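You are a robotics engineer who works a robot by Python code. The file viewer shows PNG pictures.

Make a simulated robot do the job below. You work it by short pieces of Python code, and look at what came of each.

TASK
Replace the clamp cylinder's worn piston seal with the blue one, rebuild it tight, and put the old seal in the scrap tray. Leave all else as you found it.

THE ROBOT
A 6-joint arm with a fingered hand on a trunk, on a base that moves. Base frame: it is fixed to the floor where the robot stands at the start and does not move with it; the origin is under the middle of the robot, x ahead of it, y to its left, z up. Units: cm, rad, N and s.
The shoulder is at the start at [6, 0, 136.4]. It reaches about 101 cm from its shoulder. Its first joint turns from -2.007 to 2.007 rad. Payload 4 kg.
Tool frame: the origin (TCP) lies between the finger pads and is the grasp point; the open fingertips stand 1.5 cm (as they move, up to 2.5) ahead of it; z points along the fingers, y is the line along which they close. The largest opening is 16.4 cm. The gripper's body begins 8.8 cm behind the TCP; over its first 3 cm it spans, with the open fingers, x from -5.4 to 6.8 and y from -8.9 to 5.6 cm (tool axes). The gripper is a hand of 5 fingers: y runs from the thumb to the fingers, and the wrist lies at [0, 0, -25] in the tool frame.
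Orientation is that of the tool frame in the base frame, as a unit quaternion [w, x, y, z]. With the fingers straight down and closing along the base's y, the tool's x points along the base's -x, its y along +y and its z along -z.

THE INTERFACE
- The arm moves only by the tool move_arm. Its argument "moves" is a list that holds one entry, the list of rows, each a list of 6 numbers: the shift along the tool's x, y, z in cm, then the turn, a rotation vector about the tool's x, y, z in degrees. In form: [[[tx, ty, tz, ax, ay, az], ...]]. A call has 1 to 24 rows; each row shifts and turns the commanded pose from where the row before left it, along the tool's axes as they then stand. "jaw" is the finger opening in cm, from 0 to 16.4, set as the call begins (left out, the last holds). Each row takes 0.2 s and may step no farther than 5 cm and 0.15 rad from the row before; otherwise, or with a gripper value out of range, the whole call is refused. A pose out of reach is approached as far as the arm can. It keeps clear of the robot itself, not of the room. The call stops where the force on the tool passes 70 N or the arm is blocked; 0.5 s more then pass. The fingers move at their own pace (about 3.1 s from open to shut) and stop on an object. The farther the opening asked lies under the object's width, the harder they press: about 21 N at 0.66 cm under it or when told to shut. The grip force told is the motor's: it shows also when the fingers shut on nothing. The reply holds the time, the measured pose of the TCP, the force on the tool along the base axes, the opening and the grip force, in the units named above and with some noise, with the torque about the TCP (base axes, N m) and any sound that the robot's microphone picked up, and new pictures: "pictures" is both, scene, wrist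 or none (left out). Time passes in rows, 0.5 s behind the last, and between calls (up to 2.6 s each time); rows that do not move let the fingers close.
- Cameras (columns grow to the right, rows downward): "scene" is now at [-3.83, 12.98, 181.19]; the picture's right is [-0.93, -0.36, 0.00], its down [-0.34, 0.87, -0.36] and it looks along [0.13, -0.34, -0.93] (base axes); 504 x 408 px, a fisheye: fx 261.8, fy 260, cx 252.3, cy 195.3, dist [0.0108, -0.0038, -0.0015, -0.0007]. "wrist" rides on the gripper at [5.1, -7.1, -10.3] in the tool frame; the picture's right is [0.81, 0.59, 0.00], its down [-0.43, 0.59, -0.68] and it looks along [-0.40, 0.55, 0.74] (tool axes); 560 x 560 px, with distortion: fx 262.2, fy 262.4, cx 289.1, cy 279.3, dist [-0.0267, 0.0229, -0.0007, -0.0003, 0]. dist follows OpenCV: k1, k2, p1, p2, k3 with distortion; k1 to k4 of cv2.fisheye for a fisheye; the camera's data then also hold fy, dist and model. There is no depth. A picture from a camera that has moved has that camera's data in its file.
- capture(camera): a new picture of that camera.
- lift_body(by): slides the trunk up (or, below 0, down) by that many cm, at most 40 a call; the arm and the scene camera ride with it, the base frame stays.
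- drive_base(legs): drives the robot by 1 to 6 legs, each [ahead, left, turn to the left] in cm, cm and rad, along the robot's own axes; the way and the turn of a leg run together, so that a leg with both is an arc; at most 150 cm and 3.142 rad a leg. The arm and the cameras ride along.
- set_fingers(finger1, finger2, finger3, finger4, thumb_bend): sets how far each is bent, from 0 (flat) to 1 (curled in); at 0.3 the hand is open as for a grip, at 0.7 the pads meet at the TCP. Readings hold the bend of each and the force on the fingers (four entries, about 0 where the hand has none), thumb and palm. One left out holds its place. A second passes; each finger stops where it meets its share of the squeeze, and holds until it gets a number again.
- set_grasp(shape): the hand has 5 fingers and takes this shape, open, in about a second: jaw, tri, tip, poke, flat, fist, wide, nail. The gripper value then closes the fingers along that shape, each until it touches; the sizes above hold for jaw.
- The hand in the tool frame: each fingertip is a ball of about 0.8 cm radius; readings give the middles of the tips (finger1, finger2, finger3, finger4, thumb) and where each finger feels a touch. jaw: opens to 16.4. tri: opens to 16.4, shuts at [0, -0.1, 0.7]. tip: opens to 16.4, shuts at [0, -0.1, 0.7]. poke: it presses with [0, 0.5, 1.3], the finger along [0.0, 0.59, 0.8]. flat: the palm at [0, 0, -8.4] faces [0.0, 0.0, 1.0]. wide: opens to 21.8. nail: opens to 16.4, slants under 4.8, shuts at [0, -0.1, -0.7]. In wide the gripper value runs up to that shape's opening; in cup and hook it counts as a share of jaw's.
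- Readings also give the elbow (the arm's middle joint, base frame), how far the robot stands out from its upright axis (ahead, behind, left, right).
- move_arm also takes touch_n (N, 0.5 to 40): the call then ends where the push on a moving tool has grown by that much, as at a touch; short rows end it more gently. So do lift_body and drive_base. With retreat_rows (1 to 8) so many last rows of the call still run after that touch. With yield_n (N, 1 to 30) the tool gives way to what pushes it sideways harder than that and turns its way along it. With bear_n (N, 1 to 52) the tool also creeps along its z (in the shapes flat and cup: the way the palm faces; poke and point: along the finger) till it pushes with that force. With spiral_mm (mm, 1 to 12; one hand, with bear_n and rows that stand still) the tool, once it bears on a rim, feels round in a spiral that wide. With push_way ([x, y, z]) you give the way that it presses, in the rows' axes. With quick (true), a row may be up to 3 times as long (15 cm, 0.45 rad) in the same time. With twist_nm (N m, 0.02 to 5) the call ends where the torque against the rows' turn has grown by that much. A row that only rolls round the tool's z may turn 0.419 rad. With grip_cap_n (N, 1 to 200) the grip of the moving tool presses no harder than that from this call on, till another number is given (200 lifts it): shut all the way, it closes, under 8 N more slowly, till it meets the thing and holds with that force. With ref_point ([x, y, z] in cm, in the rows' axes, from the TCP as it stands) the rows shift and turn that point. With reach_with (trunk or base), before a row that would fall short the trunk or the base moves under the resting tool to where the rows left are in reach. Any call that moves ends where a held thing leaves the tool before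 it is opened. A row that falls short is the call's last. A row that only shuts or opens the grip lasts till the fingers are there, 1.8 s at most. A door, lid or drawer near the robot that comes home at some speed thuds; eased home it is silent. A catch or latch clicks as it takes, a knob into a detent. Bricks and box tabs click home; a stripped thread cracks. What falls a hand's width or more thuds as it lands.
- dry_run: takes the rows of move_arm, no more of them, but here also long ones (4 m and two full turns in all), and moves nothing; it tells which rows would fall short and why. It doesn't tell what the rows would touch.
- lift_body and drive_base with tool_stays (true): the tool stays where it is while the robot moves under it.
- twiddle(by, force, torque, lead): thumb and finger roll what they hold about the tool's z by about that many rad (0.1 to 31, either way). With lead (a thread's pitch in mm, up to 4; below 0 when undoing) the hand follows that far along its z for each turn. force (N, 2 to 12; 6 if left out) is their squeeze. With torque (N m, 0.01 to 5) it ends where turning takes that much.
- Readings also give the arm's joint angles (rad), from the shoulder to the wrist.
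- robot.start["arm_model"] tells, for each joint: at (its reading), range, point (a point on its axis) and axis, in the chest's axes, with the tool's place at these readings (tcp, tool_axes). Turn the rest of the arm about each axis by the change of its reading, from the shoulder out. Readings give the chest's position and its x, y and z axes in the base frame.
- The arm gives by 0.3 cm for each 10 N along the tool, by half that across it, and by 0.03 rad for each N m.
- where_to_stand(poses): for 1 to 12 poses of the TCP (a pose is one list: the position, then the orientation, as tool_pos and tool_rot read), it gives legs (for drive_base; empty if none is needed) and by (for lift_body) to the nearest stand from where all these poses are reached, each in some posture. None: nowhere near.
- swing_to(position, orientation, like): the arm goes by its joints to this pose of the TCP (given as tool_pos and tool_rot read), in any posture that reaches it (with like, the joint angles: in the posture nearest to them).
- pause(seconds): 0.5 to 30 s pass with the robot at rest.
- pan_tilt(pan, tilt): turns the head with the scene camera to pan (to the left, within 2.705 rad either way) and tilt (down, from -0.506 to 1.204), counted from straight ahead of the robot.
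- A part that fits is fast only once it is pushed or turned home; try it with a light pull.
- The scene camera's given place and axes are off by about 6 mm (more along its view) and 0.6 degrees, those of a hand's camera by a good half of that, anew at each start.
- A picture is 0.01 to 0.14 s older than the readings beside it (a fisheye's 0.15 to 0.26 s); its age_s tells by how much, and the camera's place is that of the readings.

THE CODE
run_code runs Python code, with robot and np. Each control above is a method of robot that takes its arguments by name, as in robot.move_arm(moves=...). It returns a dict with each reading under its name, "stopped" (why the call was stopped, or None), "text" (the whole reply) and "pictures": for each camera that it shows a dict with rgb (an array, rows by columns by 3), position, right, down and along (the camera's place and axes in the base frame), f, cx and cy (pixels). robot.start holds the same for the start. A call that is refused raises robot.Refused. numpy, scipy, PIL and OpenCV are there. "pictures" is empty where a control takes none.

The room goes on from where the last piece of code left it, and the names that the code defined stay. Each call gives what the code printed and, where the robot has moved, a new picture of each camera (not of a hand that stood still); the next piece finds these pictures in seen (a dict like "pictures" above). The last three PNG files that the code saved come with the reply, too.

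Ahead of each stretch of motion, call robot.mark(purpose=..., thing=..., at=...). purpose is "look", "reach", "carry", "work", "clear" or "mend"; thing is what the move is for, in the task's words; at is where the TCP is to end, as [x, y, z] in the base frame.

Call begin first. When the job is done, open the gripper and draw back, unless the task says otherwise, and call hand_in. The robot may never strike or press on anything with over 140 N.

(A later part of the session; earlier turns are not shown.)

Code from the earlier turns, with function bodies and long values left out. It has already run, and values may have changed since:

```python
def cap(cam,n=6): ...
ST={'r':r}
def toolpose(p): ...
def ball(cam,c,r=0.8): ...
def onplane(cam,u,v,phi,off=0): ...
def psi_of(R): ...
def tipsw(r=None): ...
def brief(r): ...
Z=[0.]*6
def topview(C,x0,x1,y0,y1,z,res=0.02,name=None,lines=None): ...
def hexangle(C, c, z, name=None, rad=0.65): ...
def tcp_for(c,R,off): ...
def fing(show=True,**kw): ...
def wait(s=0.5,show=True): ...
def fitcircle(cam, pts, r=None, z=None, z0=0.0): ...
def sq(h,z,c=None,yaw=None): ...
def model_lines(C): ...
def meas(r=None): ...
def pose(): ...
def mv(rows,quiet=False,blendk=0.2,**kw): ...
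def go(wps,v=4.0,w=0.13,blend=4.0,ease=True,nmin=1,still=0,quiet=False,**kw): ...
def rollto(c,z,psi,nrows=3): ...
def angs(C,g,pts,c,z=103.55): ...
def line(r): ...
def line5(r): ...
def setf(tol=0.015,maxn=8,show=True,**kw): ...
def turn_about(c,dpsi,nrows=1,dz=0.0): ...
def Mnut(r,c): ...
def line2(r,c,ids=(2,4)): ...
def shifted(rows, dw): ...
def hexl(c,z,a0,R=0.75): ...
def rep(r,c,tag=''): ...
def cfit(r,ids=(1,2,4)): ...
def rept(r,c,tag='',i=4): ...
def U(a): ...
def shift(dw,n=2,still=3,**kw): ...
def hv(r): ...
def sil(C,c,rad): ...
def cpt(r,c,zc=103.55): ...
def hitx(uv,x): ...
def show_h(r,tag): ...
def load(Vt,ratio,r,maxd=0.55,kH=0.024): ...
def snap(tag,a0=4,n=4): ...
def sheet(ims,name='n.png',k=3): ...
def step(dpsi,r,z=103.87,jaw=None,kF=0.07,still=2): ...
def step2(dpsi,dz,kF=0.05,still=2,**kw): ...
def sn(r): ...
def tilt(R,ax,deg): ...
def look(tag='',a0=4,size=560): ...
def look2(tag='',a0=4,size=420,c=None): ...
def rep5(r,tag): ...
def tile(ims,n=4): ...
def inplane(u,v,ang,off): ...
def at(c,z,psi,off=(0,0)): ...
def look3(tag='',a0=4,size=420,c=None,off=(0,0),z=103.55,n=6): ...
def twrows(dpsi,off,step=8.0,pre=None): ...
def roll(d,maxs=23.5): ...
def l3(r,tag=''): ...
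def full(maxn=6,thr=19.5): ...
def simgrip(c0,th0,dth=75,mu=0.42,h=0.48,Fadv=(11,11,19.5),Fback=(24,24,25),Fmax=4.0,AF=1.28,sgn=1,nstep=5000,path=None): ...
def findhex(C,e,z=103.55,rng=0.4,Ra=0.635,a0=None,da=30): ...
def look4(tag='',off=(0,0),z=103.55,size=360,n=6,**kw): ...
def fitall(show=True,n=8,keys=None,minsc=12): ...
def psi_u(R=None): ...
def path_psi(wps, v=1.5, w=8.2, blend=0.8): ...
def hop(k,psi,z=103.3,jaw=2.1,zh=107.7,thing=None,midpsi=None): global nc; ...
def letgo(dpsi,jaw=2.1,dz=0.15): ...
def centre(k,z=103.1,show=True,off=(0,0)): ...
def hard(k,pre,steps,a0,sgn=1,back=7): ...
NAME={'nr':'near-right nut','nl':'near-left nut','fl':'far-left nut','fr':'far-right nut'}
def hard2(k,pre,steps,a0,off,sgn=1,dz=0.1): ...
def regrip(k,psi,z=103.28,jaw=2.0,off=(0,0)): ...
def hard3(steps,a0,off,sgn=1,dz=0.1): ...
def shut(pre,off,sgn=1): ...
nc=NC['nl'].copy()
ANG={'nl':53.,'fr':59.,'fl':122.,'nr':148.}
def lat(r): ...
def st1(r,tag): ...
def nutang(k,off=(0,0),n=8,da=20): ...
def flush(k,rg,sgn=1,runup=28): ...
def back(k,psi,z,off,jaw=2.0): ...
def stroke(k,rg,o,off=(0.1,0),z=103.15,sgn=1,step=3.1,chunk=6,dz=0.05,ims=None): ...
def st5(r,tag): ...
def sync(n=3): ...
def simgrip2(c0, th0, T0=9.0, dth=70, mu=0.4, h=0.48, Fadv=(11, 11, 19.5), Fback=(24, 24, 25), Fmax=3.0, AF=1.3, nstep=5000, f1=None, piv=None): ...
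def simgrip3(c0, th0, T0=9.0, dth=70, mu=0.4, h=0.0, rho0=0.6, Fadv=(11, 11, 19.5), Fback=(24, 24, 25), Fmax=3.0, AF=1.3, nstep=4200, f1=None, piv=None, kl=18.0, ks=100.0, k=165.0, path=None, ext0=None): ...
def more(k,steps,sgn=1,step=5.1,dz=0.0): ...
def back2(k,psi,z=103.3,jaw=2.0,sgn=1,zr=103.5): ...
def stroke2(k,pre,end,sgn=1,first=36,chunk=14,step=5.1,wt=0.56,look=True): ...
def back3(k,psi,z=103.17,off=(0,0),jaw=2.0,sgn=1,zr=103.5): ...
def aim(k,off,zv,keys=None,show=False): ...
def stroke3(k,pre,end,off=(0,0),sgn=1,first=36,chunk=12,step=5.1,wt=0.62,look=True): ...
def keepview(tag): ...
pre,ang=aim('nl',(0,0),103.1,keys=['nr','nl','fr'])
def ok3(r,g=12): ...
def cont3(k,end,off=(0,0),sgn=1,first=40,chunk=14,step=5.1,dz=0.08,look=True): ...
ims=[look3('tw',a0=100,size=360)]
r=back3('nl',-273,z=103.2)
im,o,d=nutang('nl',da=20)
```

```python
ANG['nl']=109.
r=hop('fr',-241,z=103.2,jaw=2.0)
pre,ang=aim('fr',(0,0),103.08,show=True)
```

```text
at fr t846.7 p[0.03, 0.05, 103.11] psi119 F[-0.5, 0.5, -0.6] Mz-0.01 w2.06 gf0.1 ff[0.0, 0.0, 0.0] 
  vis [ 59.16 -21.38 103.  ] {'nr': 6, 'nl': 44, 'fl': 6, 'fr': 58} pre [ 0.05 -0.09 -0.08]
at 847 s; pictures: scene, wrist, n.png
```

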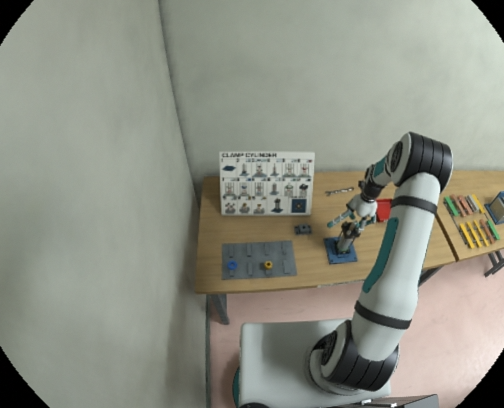

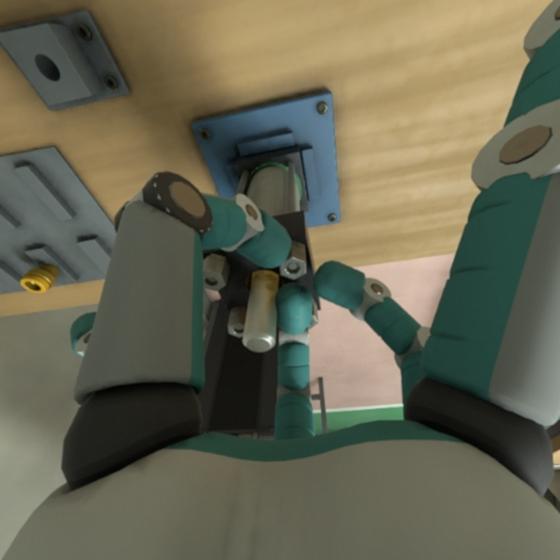

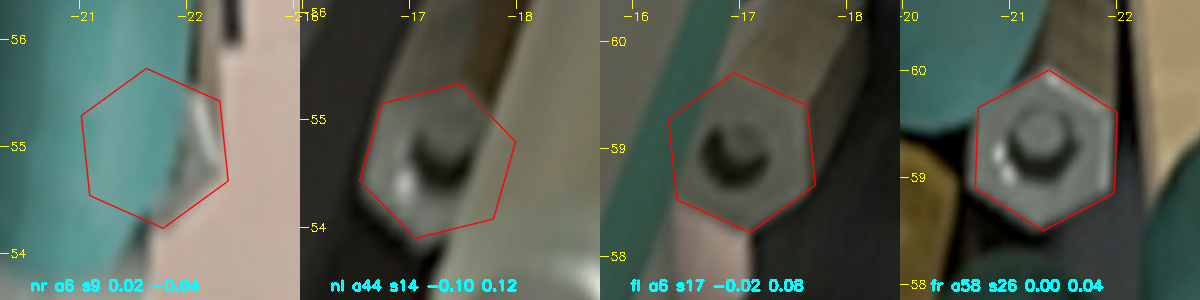

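```python
def stroke4(k,pre,end,off=(0,0),sgn=1,first=46,chunk=15,step=5.1,wt=0.66,look=True):
    robot.mark(purpose='work',thing=NAME[k]+(' (undo)' if sgn>0 else ' (tighten)'),at=[float(nc[0]),float(nc[1]),103.3])
    r=mv([list(pre)+[0,0,0]]+[Z]*9,jaw=0.0,grip_cap_n=200,quiet=True,blendk=0);st1(r,'grip');ims=[]
    if not(r['grasp_force']>3 and min(r['finger forces'][i] for i in(1,2,4))>2) or r['stopped']: return r,ims
    dz=float(np.clip(0.09+(wt-r['grip_width'])*0.6,-0.12,0.18))
    r=mv(twrows(sgn*first,off,6.7,pre=[0,0,dz]),quiet=True,blendk=0);st1(r,'run');pk=0
    if look: ims.append(look3('run',a0=ANG[k],size=360))
    while (end-psi_u())*sgn>2.5 and ok3(r,8):
        m=-sgn*r['moment'][2];pk=max(pk,m)
        if (sgn*sum(lat(r))<-12 and m<0.13 and pk>0.12) or m>0.33: break
        r=mv(twrows(sgn*min(chunk,(end-psi_u())*sgn),off,step),quiet=True,blendk=0);st1(r,'tw')
        if look: ims.append(look3('tw',a0=ANG[k],size=360))
    return r,ims
pre[2]=-0.03
r,ims=stroke4('fr',pre,-163)
if ims: sheet(ims,k=4)
```

```text
grip t849 ps-241 z103.50 M0.00 Ft[-0.2, -0.3, -4.0] w0.7 gf16.7 ff[9.4, 10.2, 14.7] lag[-4, 2] r[1.23, 1.24, 1.19] 
  run t851 ps-195 z103.32 M-0.11 Ft[1.6, -1.5, -6.2] w0.71 gf20.7 ff[15.4, 11.4, 23.2] lag[15, 12] r[1.35, 1.33, 1.19] 
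  tw t852 ps-180 z103.34 M-0.18 Ft[1.3, -2.1, -7.1] w0.66 gf20.5 ff[12.1, 14.3, 25.7] lag[-4, 4] r[1.13, 1.22, 1.19] 
  tw t853 ps-165 z103.39 M-0.16 Ft[4.3, -1.4, -6.2] w0.66 gf21.1 ff[9.6, 17.7, 26.5] lag[-14, -1] r[1.13, 1.52, 1.19]
at 853 s; pictures: scene, wrist, n.png
```

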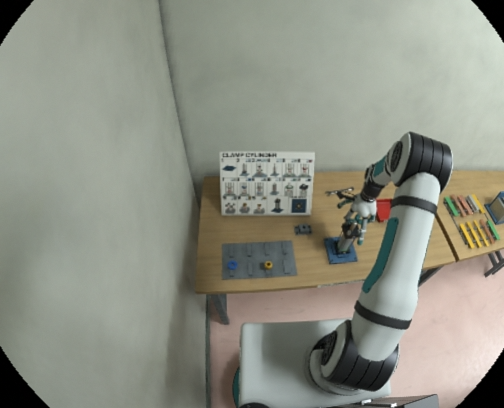

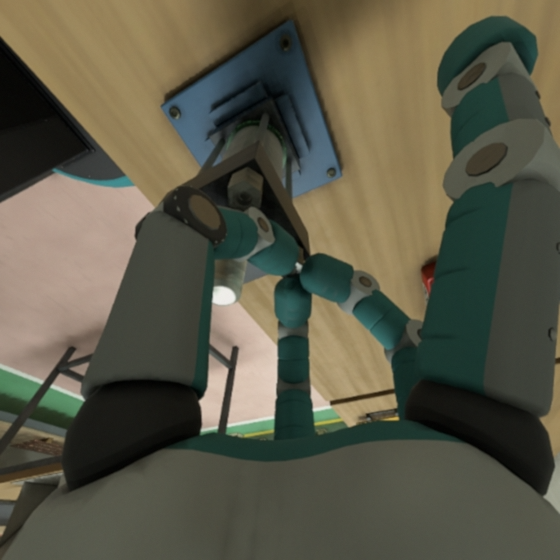

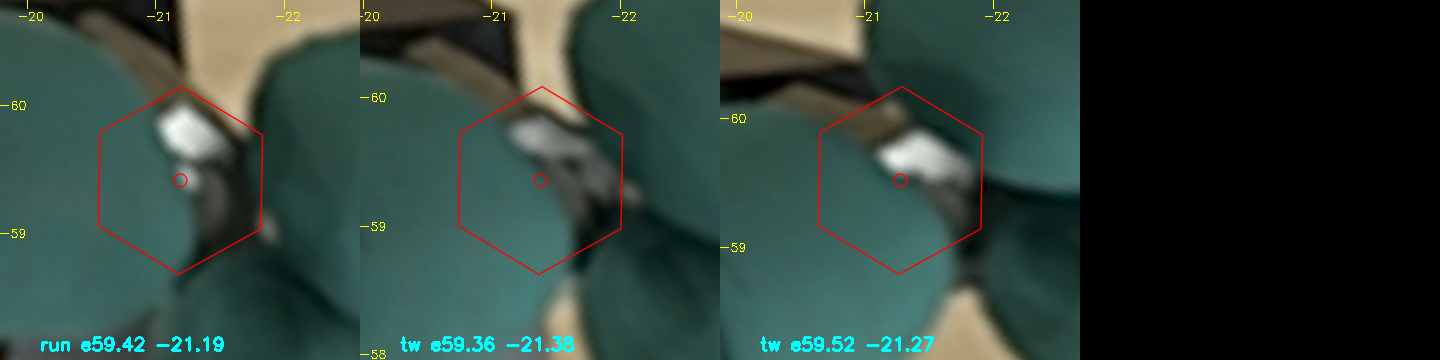

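```python
off=(0.1,0)
r=back3('fr',-241,z=103.2,off=off)
pre,ang=aim('fr',off,103.05,keys=['nl','fl','fr'],show=False);pre[2]=np.clip(pre[2],-0.04,0.04);print(ang)
r,ims=stroke4('fr',pre,-163,off=off)
if ims: sheet(ims,k=4)
```

```text
back t857 ps-241 z103.21 M-0.01 Ft[1.1, -0.4, 0.8] w1.99 gf0.1 ff[0.1, 0.0, 0.0] lag[-2, 1] r[1.74, 1.84, 1.84] 
  vis [ 59.12 -21.22 103.06] {'nl': 44, 'fl': 58, 'fr': 0} pre [ 0.11 -0.05  0.01]
{'nl': 44, 'fl': 58, 'fr': 0}
  grip t859 ps-241 z103.24 M0.00 Ft[-0.3, -0.3, -2.5] w0.87 gf5.2 ff[4.7, 3.2, 5.9] lag[-1, -2] r[1.25, 1.15, 1.21] 
  run t861 ps-195 z103.33 M-0.07 Ft[2.2, -1.6, -3.4] w0.82 gf18.2 ff[9.2, 8.3, 16.3] lag[6, 7] r[1.27, 1.2, 1.24] 
  tw t862 ps-180 z103.32 M-0.19 Ft[0.1, -0.6, -5.3] w0.8 gf20.9 ff[12.4, 12.6, 21.7] lag[6, 6] r[1.27, 1.15, 1.24] 
  tw t864 ps-165 z103.34 M-0.10 Ft[2.5, -2.4, -4.9] w0.76 gf21.0 ff[12.9, 12.2, 22.5] lag[9, 10] r[1.17, 1.24, 1.24]
at 863 s; pictures: scene, wrist, n.png
```

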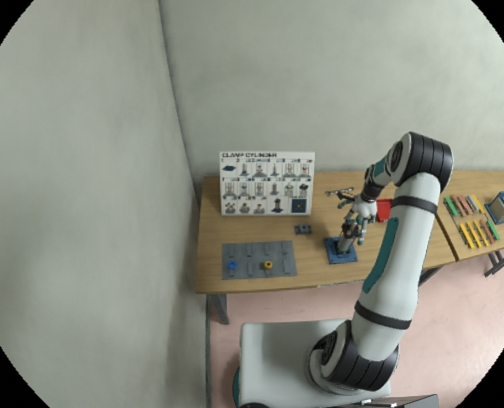

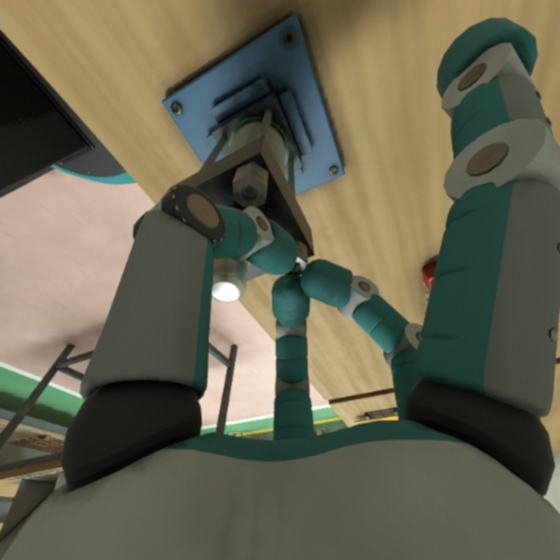

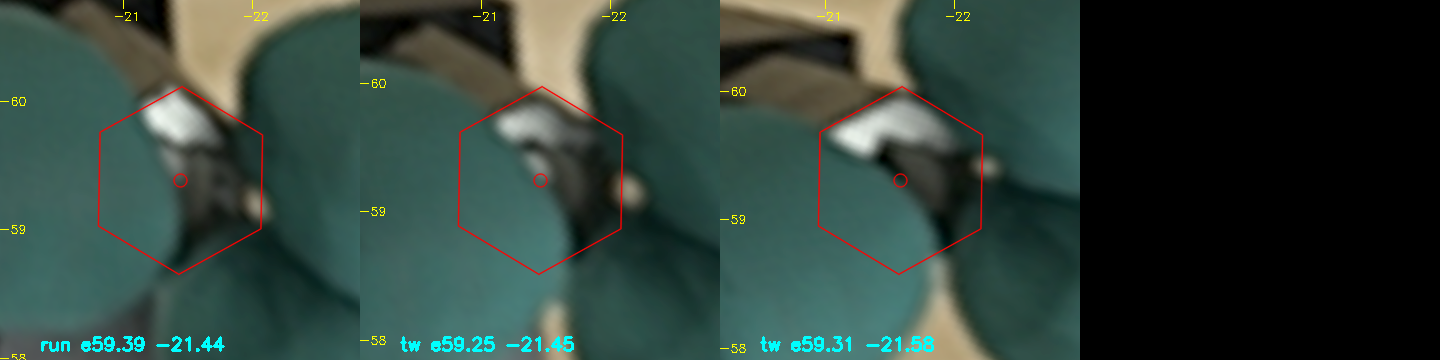

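```python
robot.mark(purpose='clear',thing='far-right nut',at=[59.3,-21.4,103.7])
r=mv([[0,0,-0.1,0,0,2],[0,0,-0.2,0,0,2],[0,0,-0.2,0,0,2]],jaw=2.0,quiet=True,blendk=0)
r=hop('nl',-64,z=103.25,jaw=2.0)
pre,ang=aim('nl',(0.03,0),103.12,keys=['nr','nl','fr'],show=True)
```

```text
at nl t869.3 p[-0.09, -0.04, 103.21] psi-64 F[0.4, -0.6, -0.8] Mz-0.01 w1.93 gf0.1 ff[0.0, 0.1, 0.0] 
  vis [ 54.67 -17.36 103.18] {'nr': 20, 'nl': 48, 'fr': 0} pre [-0.07  0.03  0.06]
at 869 s; pictures: scene, wrist, n.png
```

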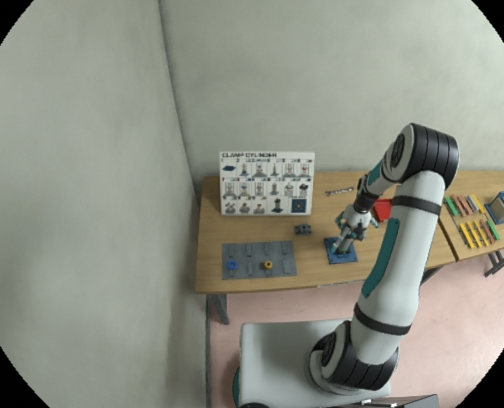

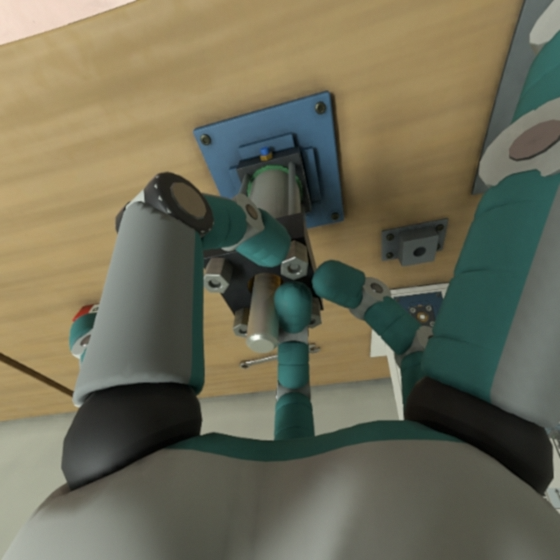

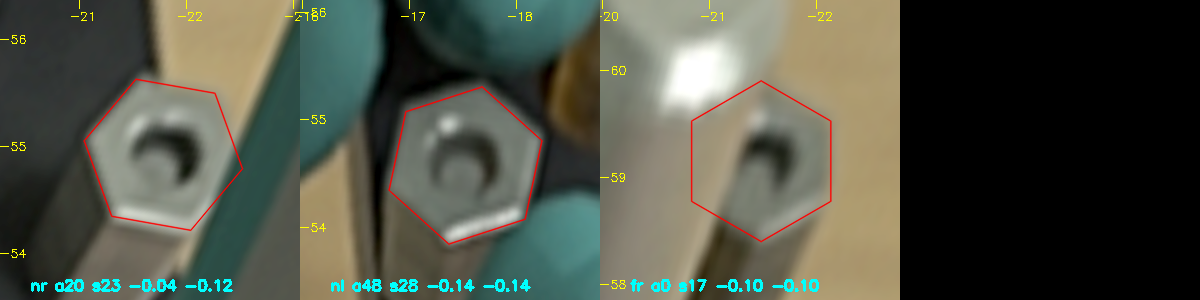

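```python
def stroke4(k,pre,end,off=(0,0),sgn=1,first=46,chunk=16,step=5.4,wt=0.66,look=True):
    robot.mark(purpose='work',thing=NAME[k]+(' (undo)' if sgn>0 else ' (tighten)'),at=[float(nc[0]),float(nc[1]),103.3])
    r=mv([list(pre)+[0,0,0]]+[Z]*9,jaw=0.0,grip_cap_n=200,quiet=True,blendk=0);st1(r,'grip');ims=[]
    if not(r['grasp_force']>3 and min(r['finger forces'][i] for i in(1,2,4))>2) or r['stopped']: return r,ims
    w=r['grip_width'];dz=float(np.interp(w,[0.45,0.55,0.66,0.75,0.85,0.95],[0.2,0.15,0.08,0.02,-0.1,-0.18]))
    if r['grasp_force']<12:
        r=mv([[0,0,min(dz,0)/2-0.02,0,0,-sgn*1.5]]*2+[Z]*4,quiet=True,blendk=0);st1(r,'free');dz=max(dz,0)+0.04;first-=3
    r=mv(twrows(sgn*first,off,6.7,pre=[0,0,dz]),quiet=True,blendk=0);st1(r,'run');pk=0
    if look: ims.append(look3('run',a0=ANG[k],size=360))
    while (end-psi_u())*sgn>2.5 and ok3(r,8):
        m=-sgn*r['moment'][2];pk=max(pk,m)
        if (sgn*sum(lat(r))<-12 and m<0.13 and pk>0.12) or m>0.33: break
        r=mv(twrows(sgn*min(chunk,(end-psi_u())*sgn),off,step),quiet=True,blendk=0);st1(r,'tw')
        if look: ims.append(look3('tw',a0=ANG[k],size=360))
    return r,ims
ANG['nl']=108.;pre[2]=0.02
r,ims=stroke4('nl',pre,16,off=(0.03,0))
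if ims: sheet(ims,k=4)
```

```text
grip t872 ps-64 z103.40 M0.00 Ft[0.8, -1.3, -3.2] w0.71 gf21.0 ff[11.0, 9.9, 18.6] lag[-4, -2] r[1.25, 1.19, 1.22] 
  run t874 ps-18 z103.37 M-0.15 Ft[2.6, 0.8, -6.7] w0.69 gf21.0 ff[15.4, 10.7, 22.2] lag[10, 8] r[1.24, 1.15, 1.22] 
  tw t875 ps-2 z103.44 M-0.07 Ft[0.6, -0.2, -5.2] w0.69 gf20.8 ff[15.7, 10.2, 22.1] lag[10, 0] r[1.24, 1.15, 1.22] 
  tw t876 ps14 z103.43 M0.00 Ft[-1.2, -0.1, -4.5] w0.71 gf20.9 ff[16.5, 10.0, 21.7] lag[-2, -6] r[1.36, 1.13, 1.22]
at 876 s; pictures: scene, wrist, n.png
```

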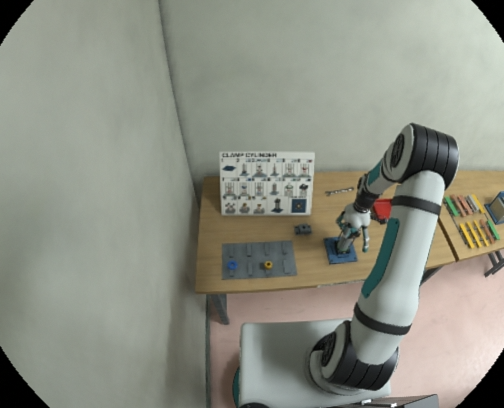

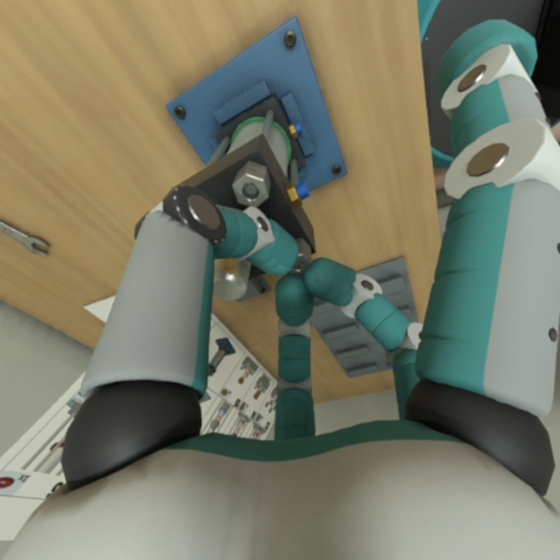

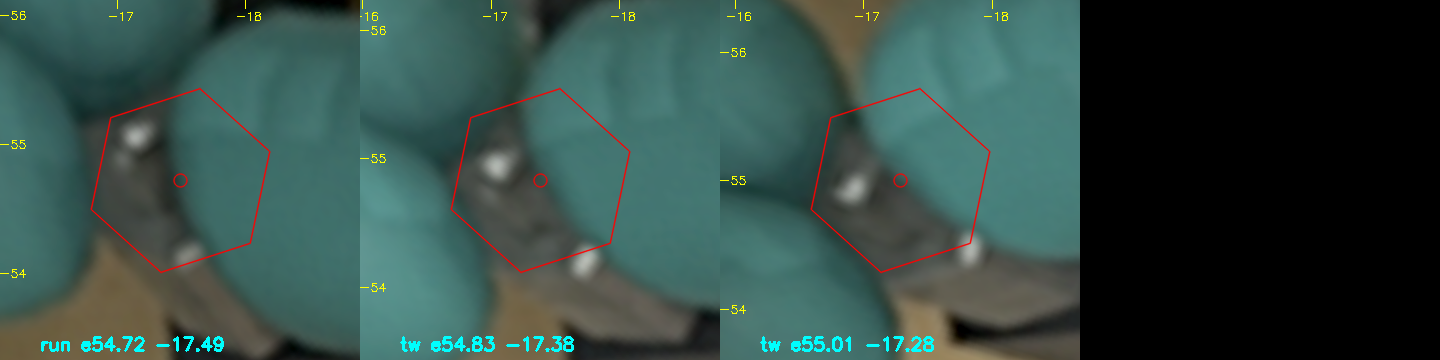

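```python
ANG['nl']=150.
robot.mark(purpose='clear',thing='near-left nut',at=[54.7,-17.4,103.7])
r=mv([[0,0,0,0,0,0],[0,0,-0.15,0,0,1],[0,0,-0.25,0,0,3]],jaw=2.0,quiet=True,blendk=0)
r=hop('fr',-99,z=103.25,jaw=2.0,midpsi=-10)
pre,ang=aim('fr',(0.05,0),103.03,keys=['nl','fl','fr'],show=True)
```

```text
at fr t882.3 p[0.03, -0.07, 103.25] psi-99 F[0.5, 0.7, -0.8] Mz0.02 w2.07 gf0.0 ff[0.1, 0.1, 0.0] 
  vis [ 59.34 -21.4  103.09] {'nl': 46, 'fl': 2, 'fr': 0} pre [-0.04 -0.08  0.06]
at 882 s; pictures: scene, wrist, n.png
```

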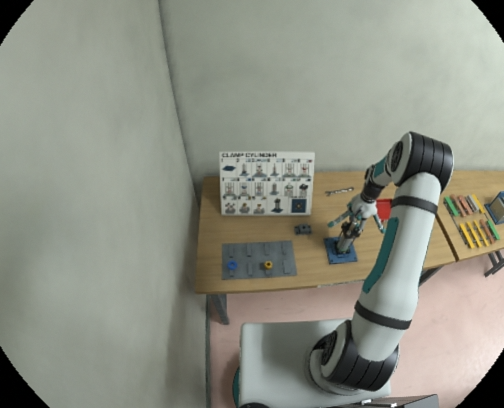

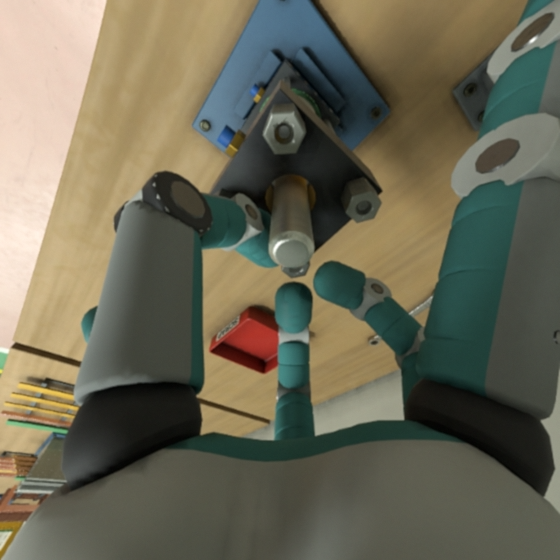

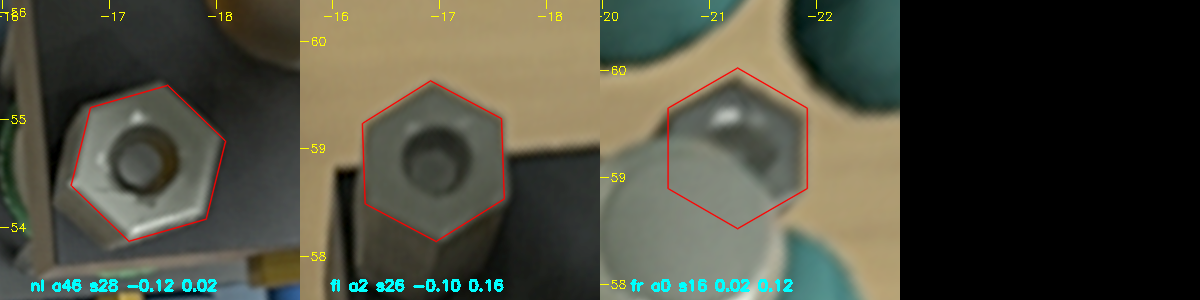

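```python
ANG['nl']=166.;ANG['fr']=60.
r,ims=stroke4('fr',pre,-16,off=(0.05,0),first=36,chunk=12)
if ims: sheet(ims,k=3)
```

```text
grip t884 ps-99 z103.37 M0.02 Ft[-0.0, 1.6, -3.5] w0.83 gf4.6 ff[5.3, 3.7, 4.2] lag[-3, 0] r[1.33, 1.3, 1.2] 
  free t886 ps-96 z103.32 M0.00 Ft[-0.8, 0.8, -1.4] w0.73 gf15.1 ff[9.4, 8.4, 10.3] lag[-3, 0] r[1.33, 1.3, 1.08] 
  run t888 ps-63 z103.28 M-0.08 Ft[-3.0, 2.0, -2.1] w0.62 gf20.7 ff[13.9, 13.0, 15.8] lag[13, 12] r[1.47, 1.19, 1.08] 
  tw t888 ps-51 z103.30 M-0.17 Ft[-3.5, 0.7, -2.3] w0.63 gf21.4 ff[16.8, 13.9, 17.8] lag[13, 18] r[1.47, 1.22, 1.08] 
  tw t889 ps-39 z103.42 M-0.12 Ft[-5.1, -0.2, -4.1] w0.62 gf21.5 ff[20.5, 15.0, 17.6] lag[11, 18] r[1.64, 1.22, 1.06] 
  tw t890 ps-27 z103.45 M-0.03 Ft[-5.2, -1.5, -5.4] w0.69 gf20.6 ff[17.8, 0.1, 23.1] lag[-7, -32] r[1.52, 0.27, 1.17]
at 890 s; pictures: scene, wrist, n.png
```

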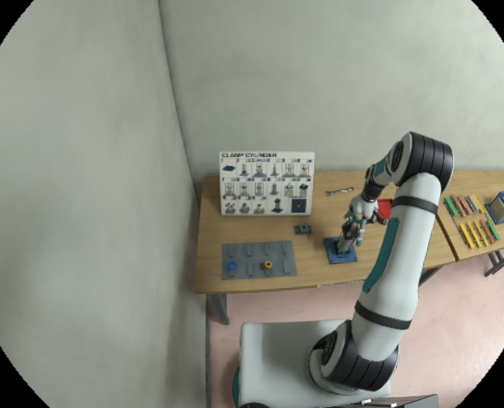

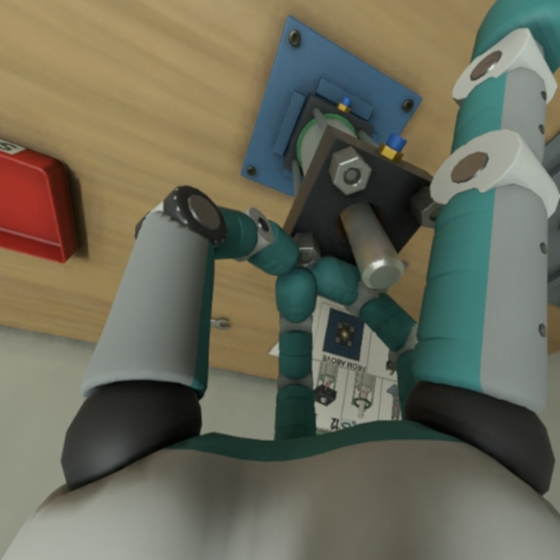

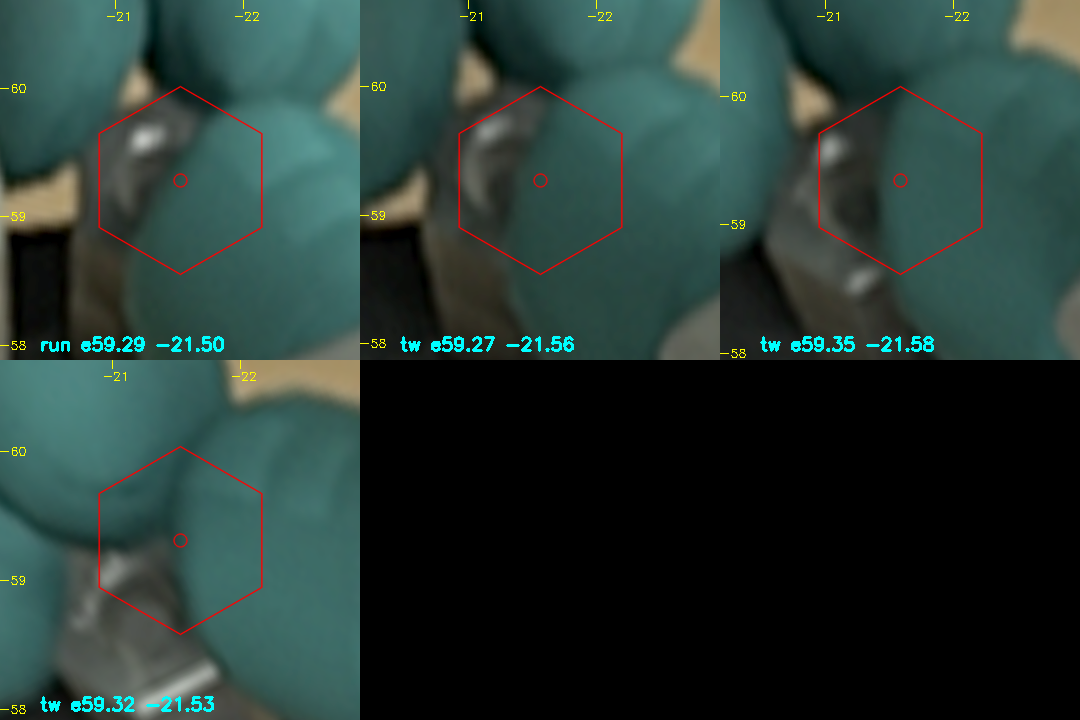

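```python
robot.mark(purpose='mend',thing='far-right nut (release, let the cylinder settle)',at=[59.3,-21.4,103.7])
r=mv([[0,0,0,0,0,4],[0,0,0,0,0,4],[0,0,-0.15,0,0,4],[0,0,-0.3,0,0,4]],jaw=2.0,quiet=True,blendk=0);st1(r,'open')
r=hop('fr',-238,z=103.25,jaw=2.0,midpsi=-55)
pre,ang=aim('fr',(0.1,0),103.13,keys=['nl','fl','fr'],show=True)
```

```text
open t893 ps-43 z103.70 M0.00 Ft[-0.6, -0.2, 0.7] w1.96 gf0.0 ff[0.1, 0.0, 0.1] lag[0, 4] r[1.83, 1.69, 1.8] 
at fr t897.9 p[-0.04, -0.14, 103.18] psi122 F[-0.6, 0.0, 0.4] Mz0.02 w2.03 gf0.0 ff[0.1, 0.1, 0.0] 
  vis [ 59.22 -21.46 103.08] {'nl': 46, 'fl': 8, 'fr': 0} pre [-0.15 -0.08 -0.05]
at 898 s; pictures: scene, wrist, n.png
```

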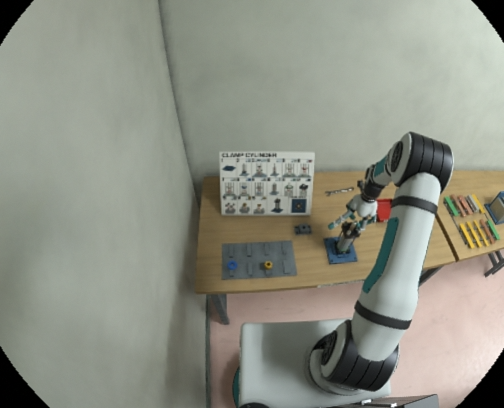

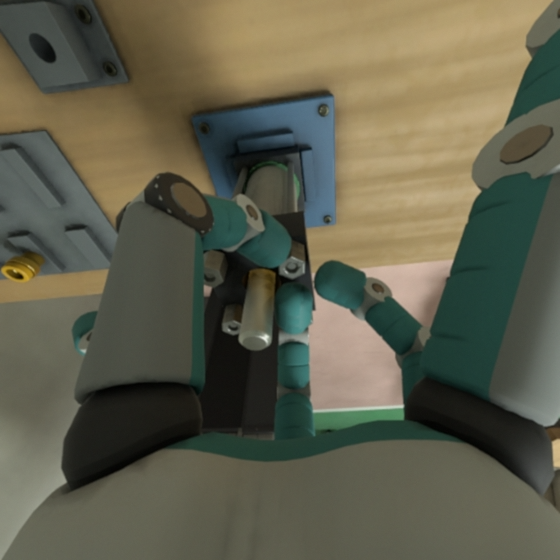

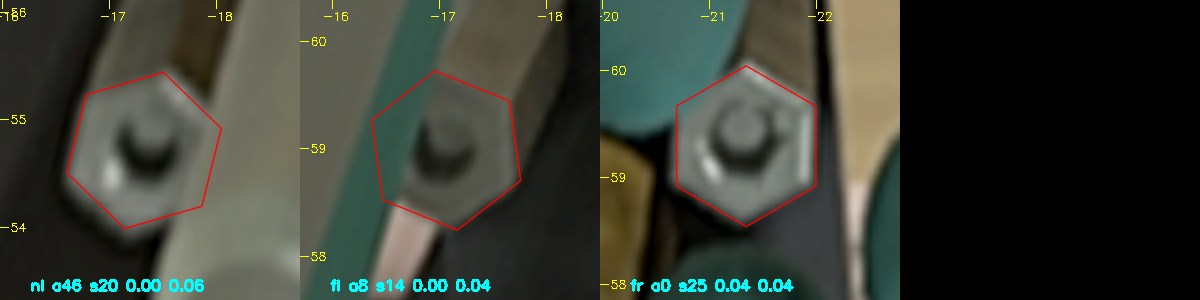

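```python
pre[2]=-0.04;pre[0]=-0.12
r,ims=stroke4('fr',pre,-161,off=(0.05,0),first=46,chunk=11,step=3.8)
if ims: sheet(ims,k=4)
```

```text
grip t900 ps-238 z103.24 M0.00 Ft[0.3, -0.1, -2.1] w0.77 gf16.0 ff[9.6, 7.2, 13.7] lag[-1, -3] r[1.35, 1.2, 1.08] 
  run t902 ps-192 z103.37 M-0.13 Ft[-1.0, -1.6, -4.6] w0.75 gf20.5 ff[16.2, 10.6, 22.4] lag[15, 15] r[1.35, 1.19, 1.08] 
  tw t903 ps-181 z103.36 M-0.20 Ft[-3.3, -0.1, -3.5] w0.73 gf21.0 ff[18.4, 9.4, 22.9] lag[10, 12] r[1.39, 1.1, 1.08] 
  tw t904 ps-170 z103.38 M-0.20 Ft[-3.2, -0.2, -5.4] w0.62 gf20.9 ff[22.0, 0.0, 23.3] lag[14, 3] r[1.49, 0.33, 1.21]
at 904 s; pictures: scene, wrist, n.png
```

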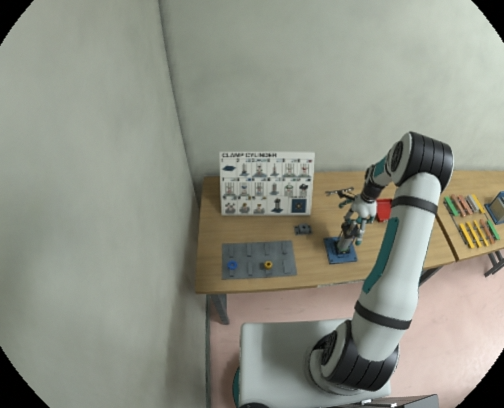

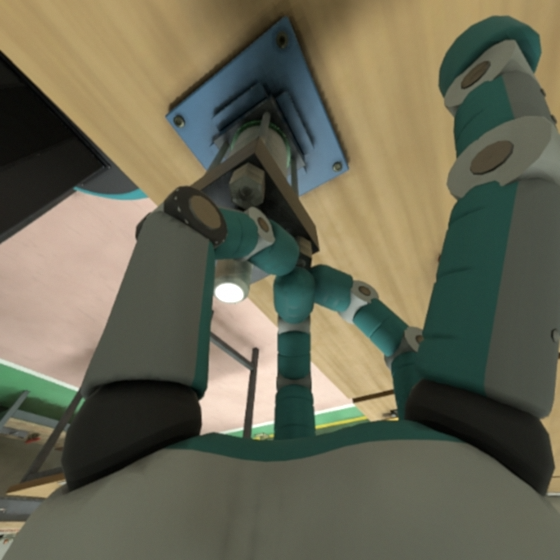

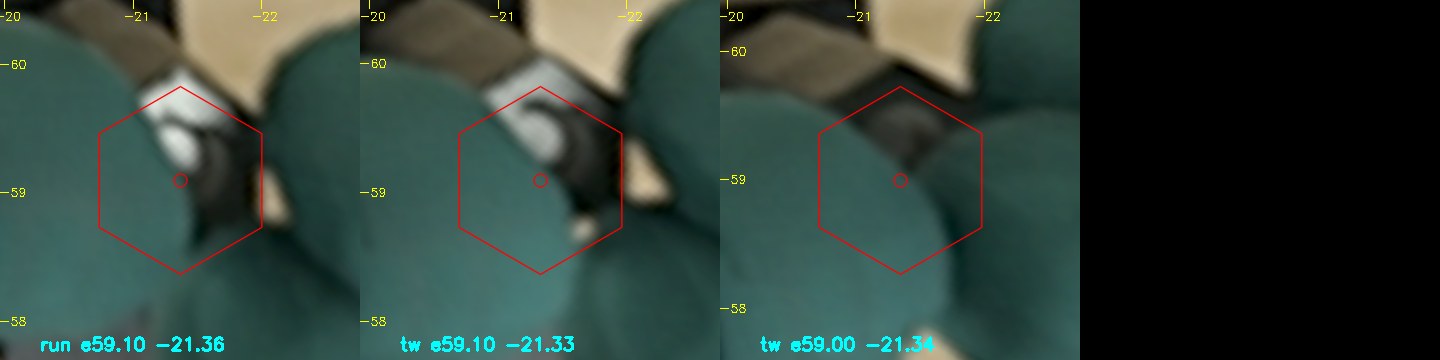

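```python
r=mv(twrows(9,(0,0),3.1),quiet=True,blendk=0);st1(r,'tw');print(r['touch'],r['fingertips']);sheet([look3('tw',a0=60)],k=1)
```

```text
tw t906 ps-162 z103.60 M0.01 Ft[-0.5, 1.8, -9.3] w0.0 gf6.6 ff[0.0, 0.1, 0.2] lag[-44, -6] r[0.88, 0.75, 0.51] stopped in row 3: the held thing left the tool; the commanded pose is now the measured one
Traceback (most recent call last):
  File "code275", line 1, in <module>
    r=mv(twrows(9,(0,0),3.1),quiet=True,blendk=0);st1(r,'tw');print(r['touch'],r['fingertips']);sheet([look3('tw',a0=60)],k=1)
                                                                    ~^^^^^^^^^
KeyError: 'touch'
at 906 s; pictures: scene, wrist
```

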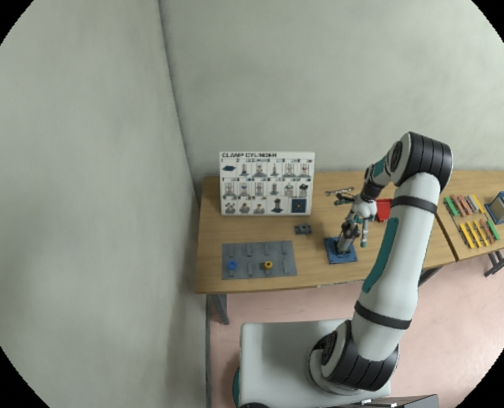

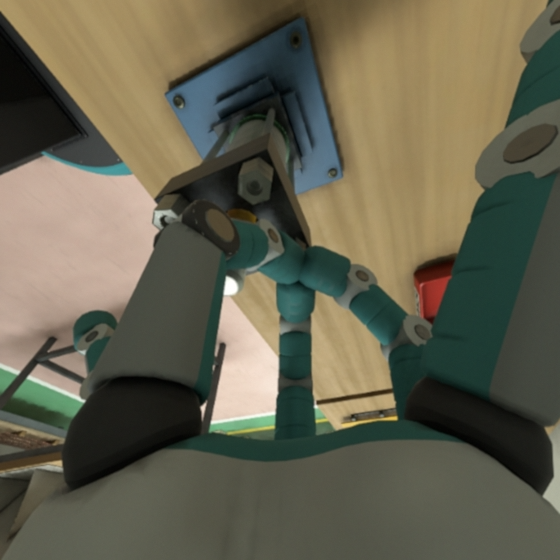

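```python
robot.mark(purpose='mend',thing='far-right nut (grip again)',at=[59.26,-21.38,103.25])
r=back3('fr',-239,z=103.22,off=(0.05,0),zr=103.6)
pre,ang=aim('fr',(0.05,0),103.1,keys=['nl','fl','fr'],show=True)
```

```text
back t910 ps-239 z102.93 M0.09 Ft[0.9, 1.3, -5.8] w2.02 gf0.0 ff[0.1, 5.9, 0.0] lag[-1, -5] r[1.76, 1.76, 1.81] 
  vis [ 59.23 -21.42 102.88] {'nl': 48, 'fl': 8, 'fr': 2} pre [-0.07 -0.04 -0.2 ]
at 910 s; pictures: scene, wrist, n.png
```

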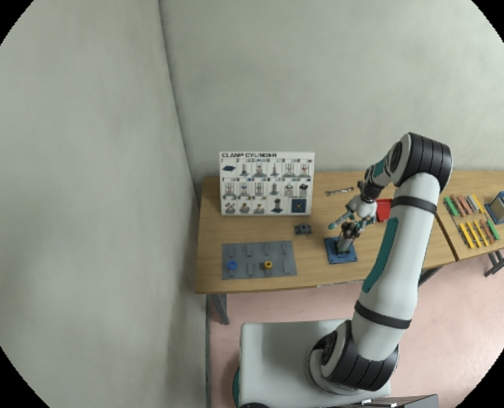

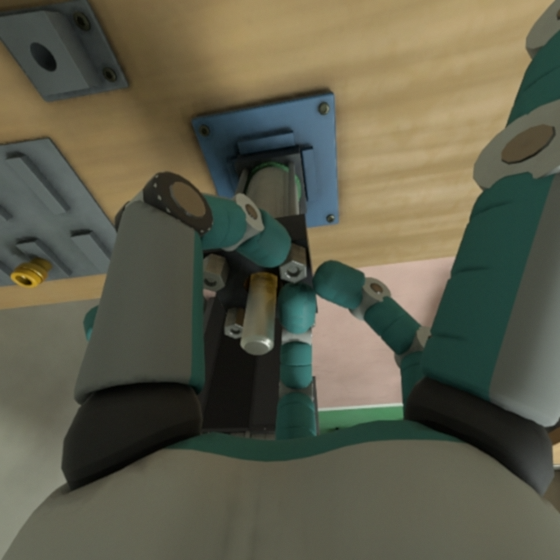

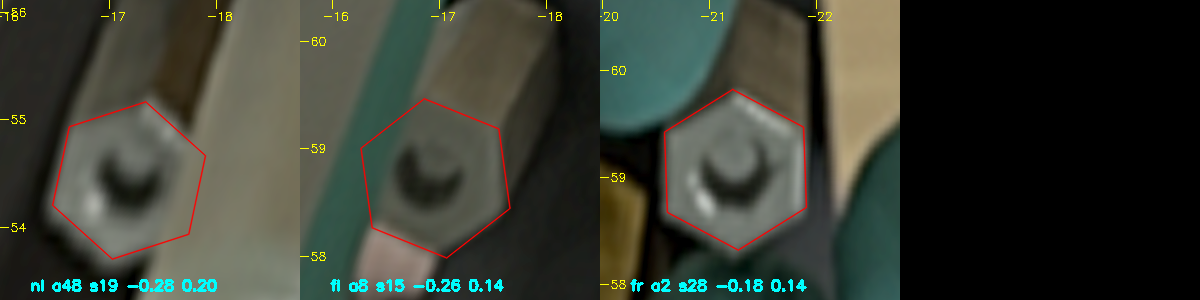

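```python
r=mv([[0,0,-0.2,0,0,0]]*2,quiet=True,blendk=0);st1(r,'up')
pre,ang=aim('fr',(0.05,0),103.08,keys=['nl','fl','fr'],show=False)
pc=toolpose(cap('wrist',8))[0];print(pc,r['tool_pos'])
ST['cmd']=((pc+np.array(r['tool_pos']))/2,ST['cmd'][1])
```

```text
up t911 ps-239 z103.20 M0.04 Ft[1.0, 0.8, -0.3] w1.98 gf0.1 ff[0.1, 0.3, 0.0] lag[-1, 5] r[1.76, 1.88, 1.81] 
  vis [ 59.26 -21.24 103.03] {'nl': 46, 'fl': 0, 'fr': 0} pre [ 0.07  0.07 -0.05]
[ 59.20754906 -21.15227842 103.16149506] [59.17, -21.29, 103.2]
at 911 s; pictures: scene, wrist
```

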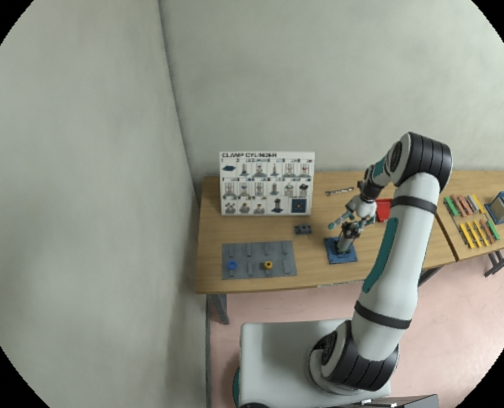

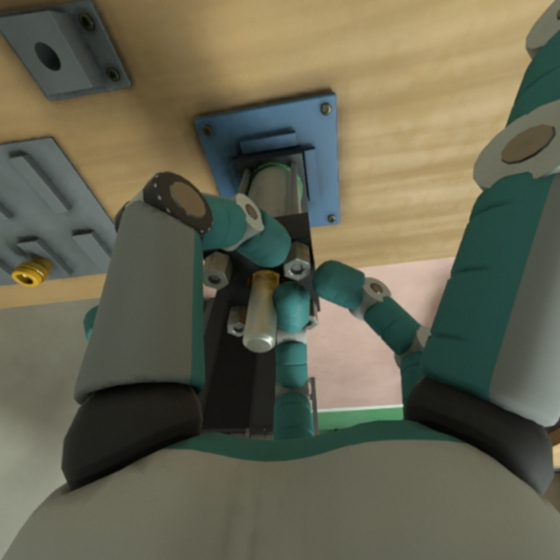

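```python
pre[2]=-0.06
r,ims=stroke4('fr',pre,-190,off=(0.05,0),first=49)
if ok3(r) and psi_u()>-195:
    r=mv([[0,0,0.04,0,0,-23.5]],quiet=True,blendk=0) if False else mv(roll(23.5,24),quiet=True,blendk=0);st1(r,'flick');ims.append(look3('fl',a0=60,size=360))
if ims: sheet(ims,k=3)
```

```text
grip t913 ps-239 z103.35 M-0.03 Ft[0.1, 1.4, -4.0] w0.65 gf17.6 ff[10.6, 10.0, 14.2] lag[-3, 2] r[1.29, 1.29, 1.21] 
  run t915 ps-190 z103.36 M-0.12 Ft[-1.8, -1.8, -4.9] w0.63 gf21.6 ff[17.4, 11.9, 22.8] lag[21, 11] r[1.27, 1.27, 1.21] 
  flick t916 ps-166 z103.35 M-0.13 Ft[-2.1, -0.8, -5.4] w0.58 gf20.6 ff[19.7, 10.9, 22.7] lag[16, 6] r[1.51, 0.96, 1.21]
at 916 s; pictures: scene, wrist, n.png
```

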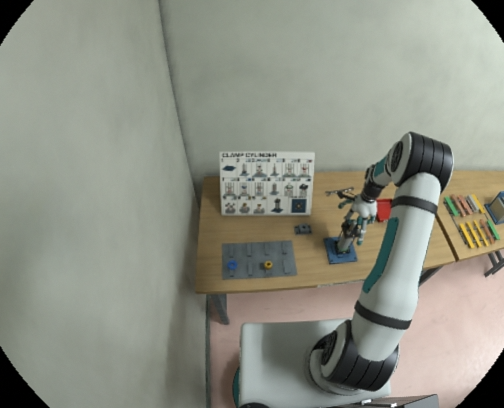

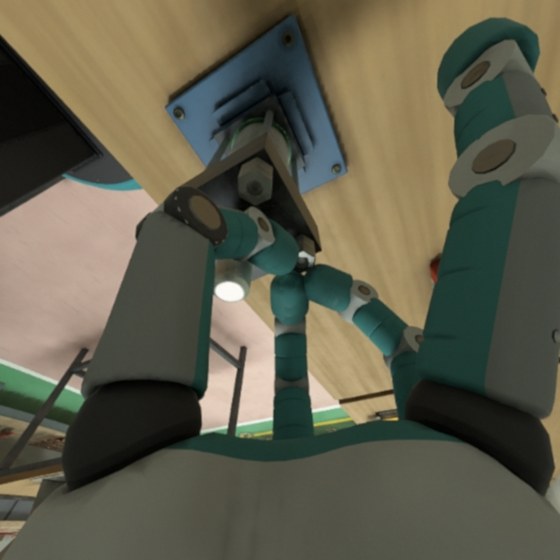

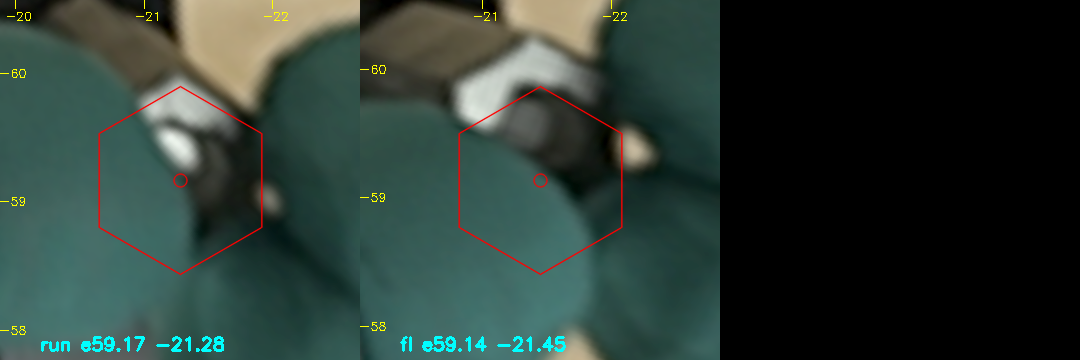

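```python
ims=[]
for a in (6,5):
    r=mv(twrows(a,(0,0),3.1,pre=[0,0,0.05]),quiet=True,blendk=0);st1(r,'tw');print(r.get('touch'));ims.append(look3('tw',a0=60,size=360))
    if not ok3(r) or r['moment'][2]<-0.7: break
sheet(ims,k=2)
```

```text
tw t917 ps-161 z103.33 M-0.26 Ft[-2.6, -0.8, -7.2] w0.6 gf20.9 ff[22.7, 10.9, 26.4] lag[16, 8] r[1.51, 0.92, 1.21] 
[None, [0.47, 0.7, 0.04], [-0.09, 0.55, -0.09], None, [0.2, -0.91, -0.13]]
  tw t918 ps-156 z103.43 M-0.56 Ft[-2.7, -1.1, -6.7] w0.6 gf21.0 ff[24.6, 14.3, 37.0] lag[17, 17] r[1.4, 1.0, 1.21] 
[None, [0.41, 0.69, 0.01], [-0.06, 0.56, -0.11], None, [-0.05, -1.34, -0.34]]
at 918 s; pictures: scene, wrist, n.png
```

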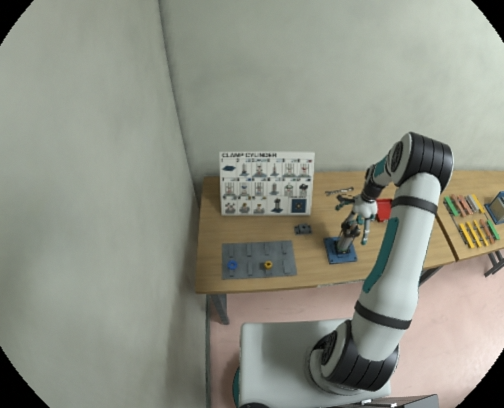

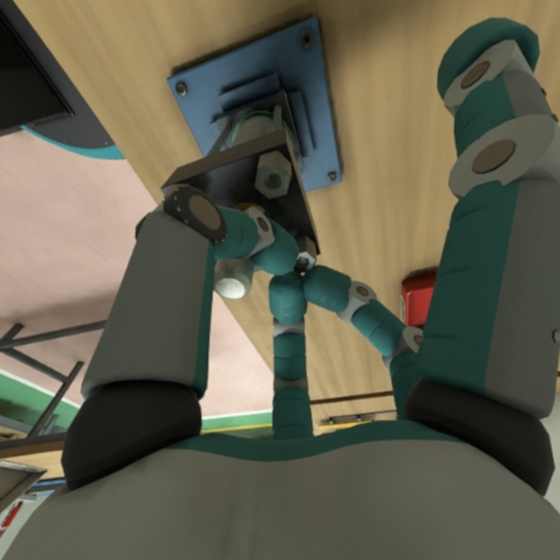

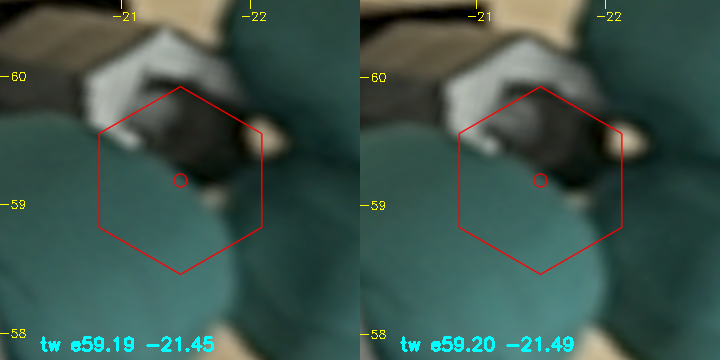

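```python
ims=[]
for a in (4,4):
    r=mv(twrows(a,(0,0),2.1,pre=[0,0,0.04]),quiet=True,blendk=0);st1(r,'tw');print(r.get('touch'),r['fingertips']);ims.append(look3('tw',a0=60,size=360))
    if not ok3(r) or r['moment'][2]<-0.85: break
sheet(ims,k=2)
```

```text
tw t918 ps-152 z103.33 M-0.75 Ft[-3.2, -0.1, -7.1] w0.57 gf21.0 ff[25.6, 16.6, 47.5] lag[26, 17] r[1.39, 1.0, 1.21] 
[None, [0.29, 0.72, 0.1], [-0.25, 0.53, -0.09], None, [-0.07, -1.69, -0.64]] [[8.9, -2.93, 0.56], [0.25, 1.37, -0.72], [-0.8, 0.6, -0.77], [-8.92, -2.93, 0.48], [-0.02, -1.21, -0.63]]
  tw t919 ps-148 z103.30 M-1.02 Ft[-3.9, -2.1, -10.9] w0.62 gf21.0 ff[24.3, 20.5, 62.8] lag[28, 22] r[1.45, 1.17, 1.11] 
[None, [0.16, 0.64, 0.04], [-0.34, 0.38, -0.15], None, [-0.11, -1.8, -0.74]] [[8.9, -2.93, 0.56], [0.19, 1.44, -0.7], [-0.99, 0.63, -0.73], [-8.92, -2.93, 0.48], [-0.01, -1.11, -0.71]]
at 919 s; pictures: scene, wrist, n.png
```

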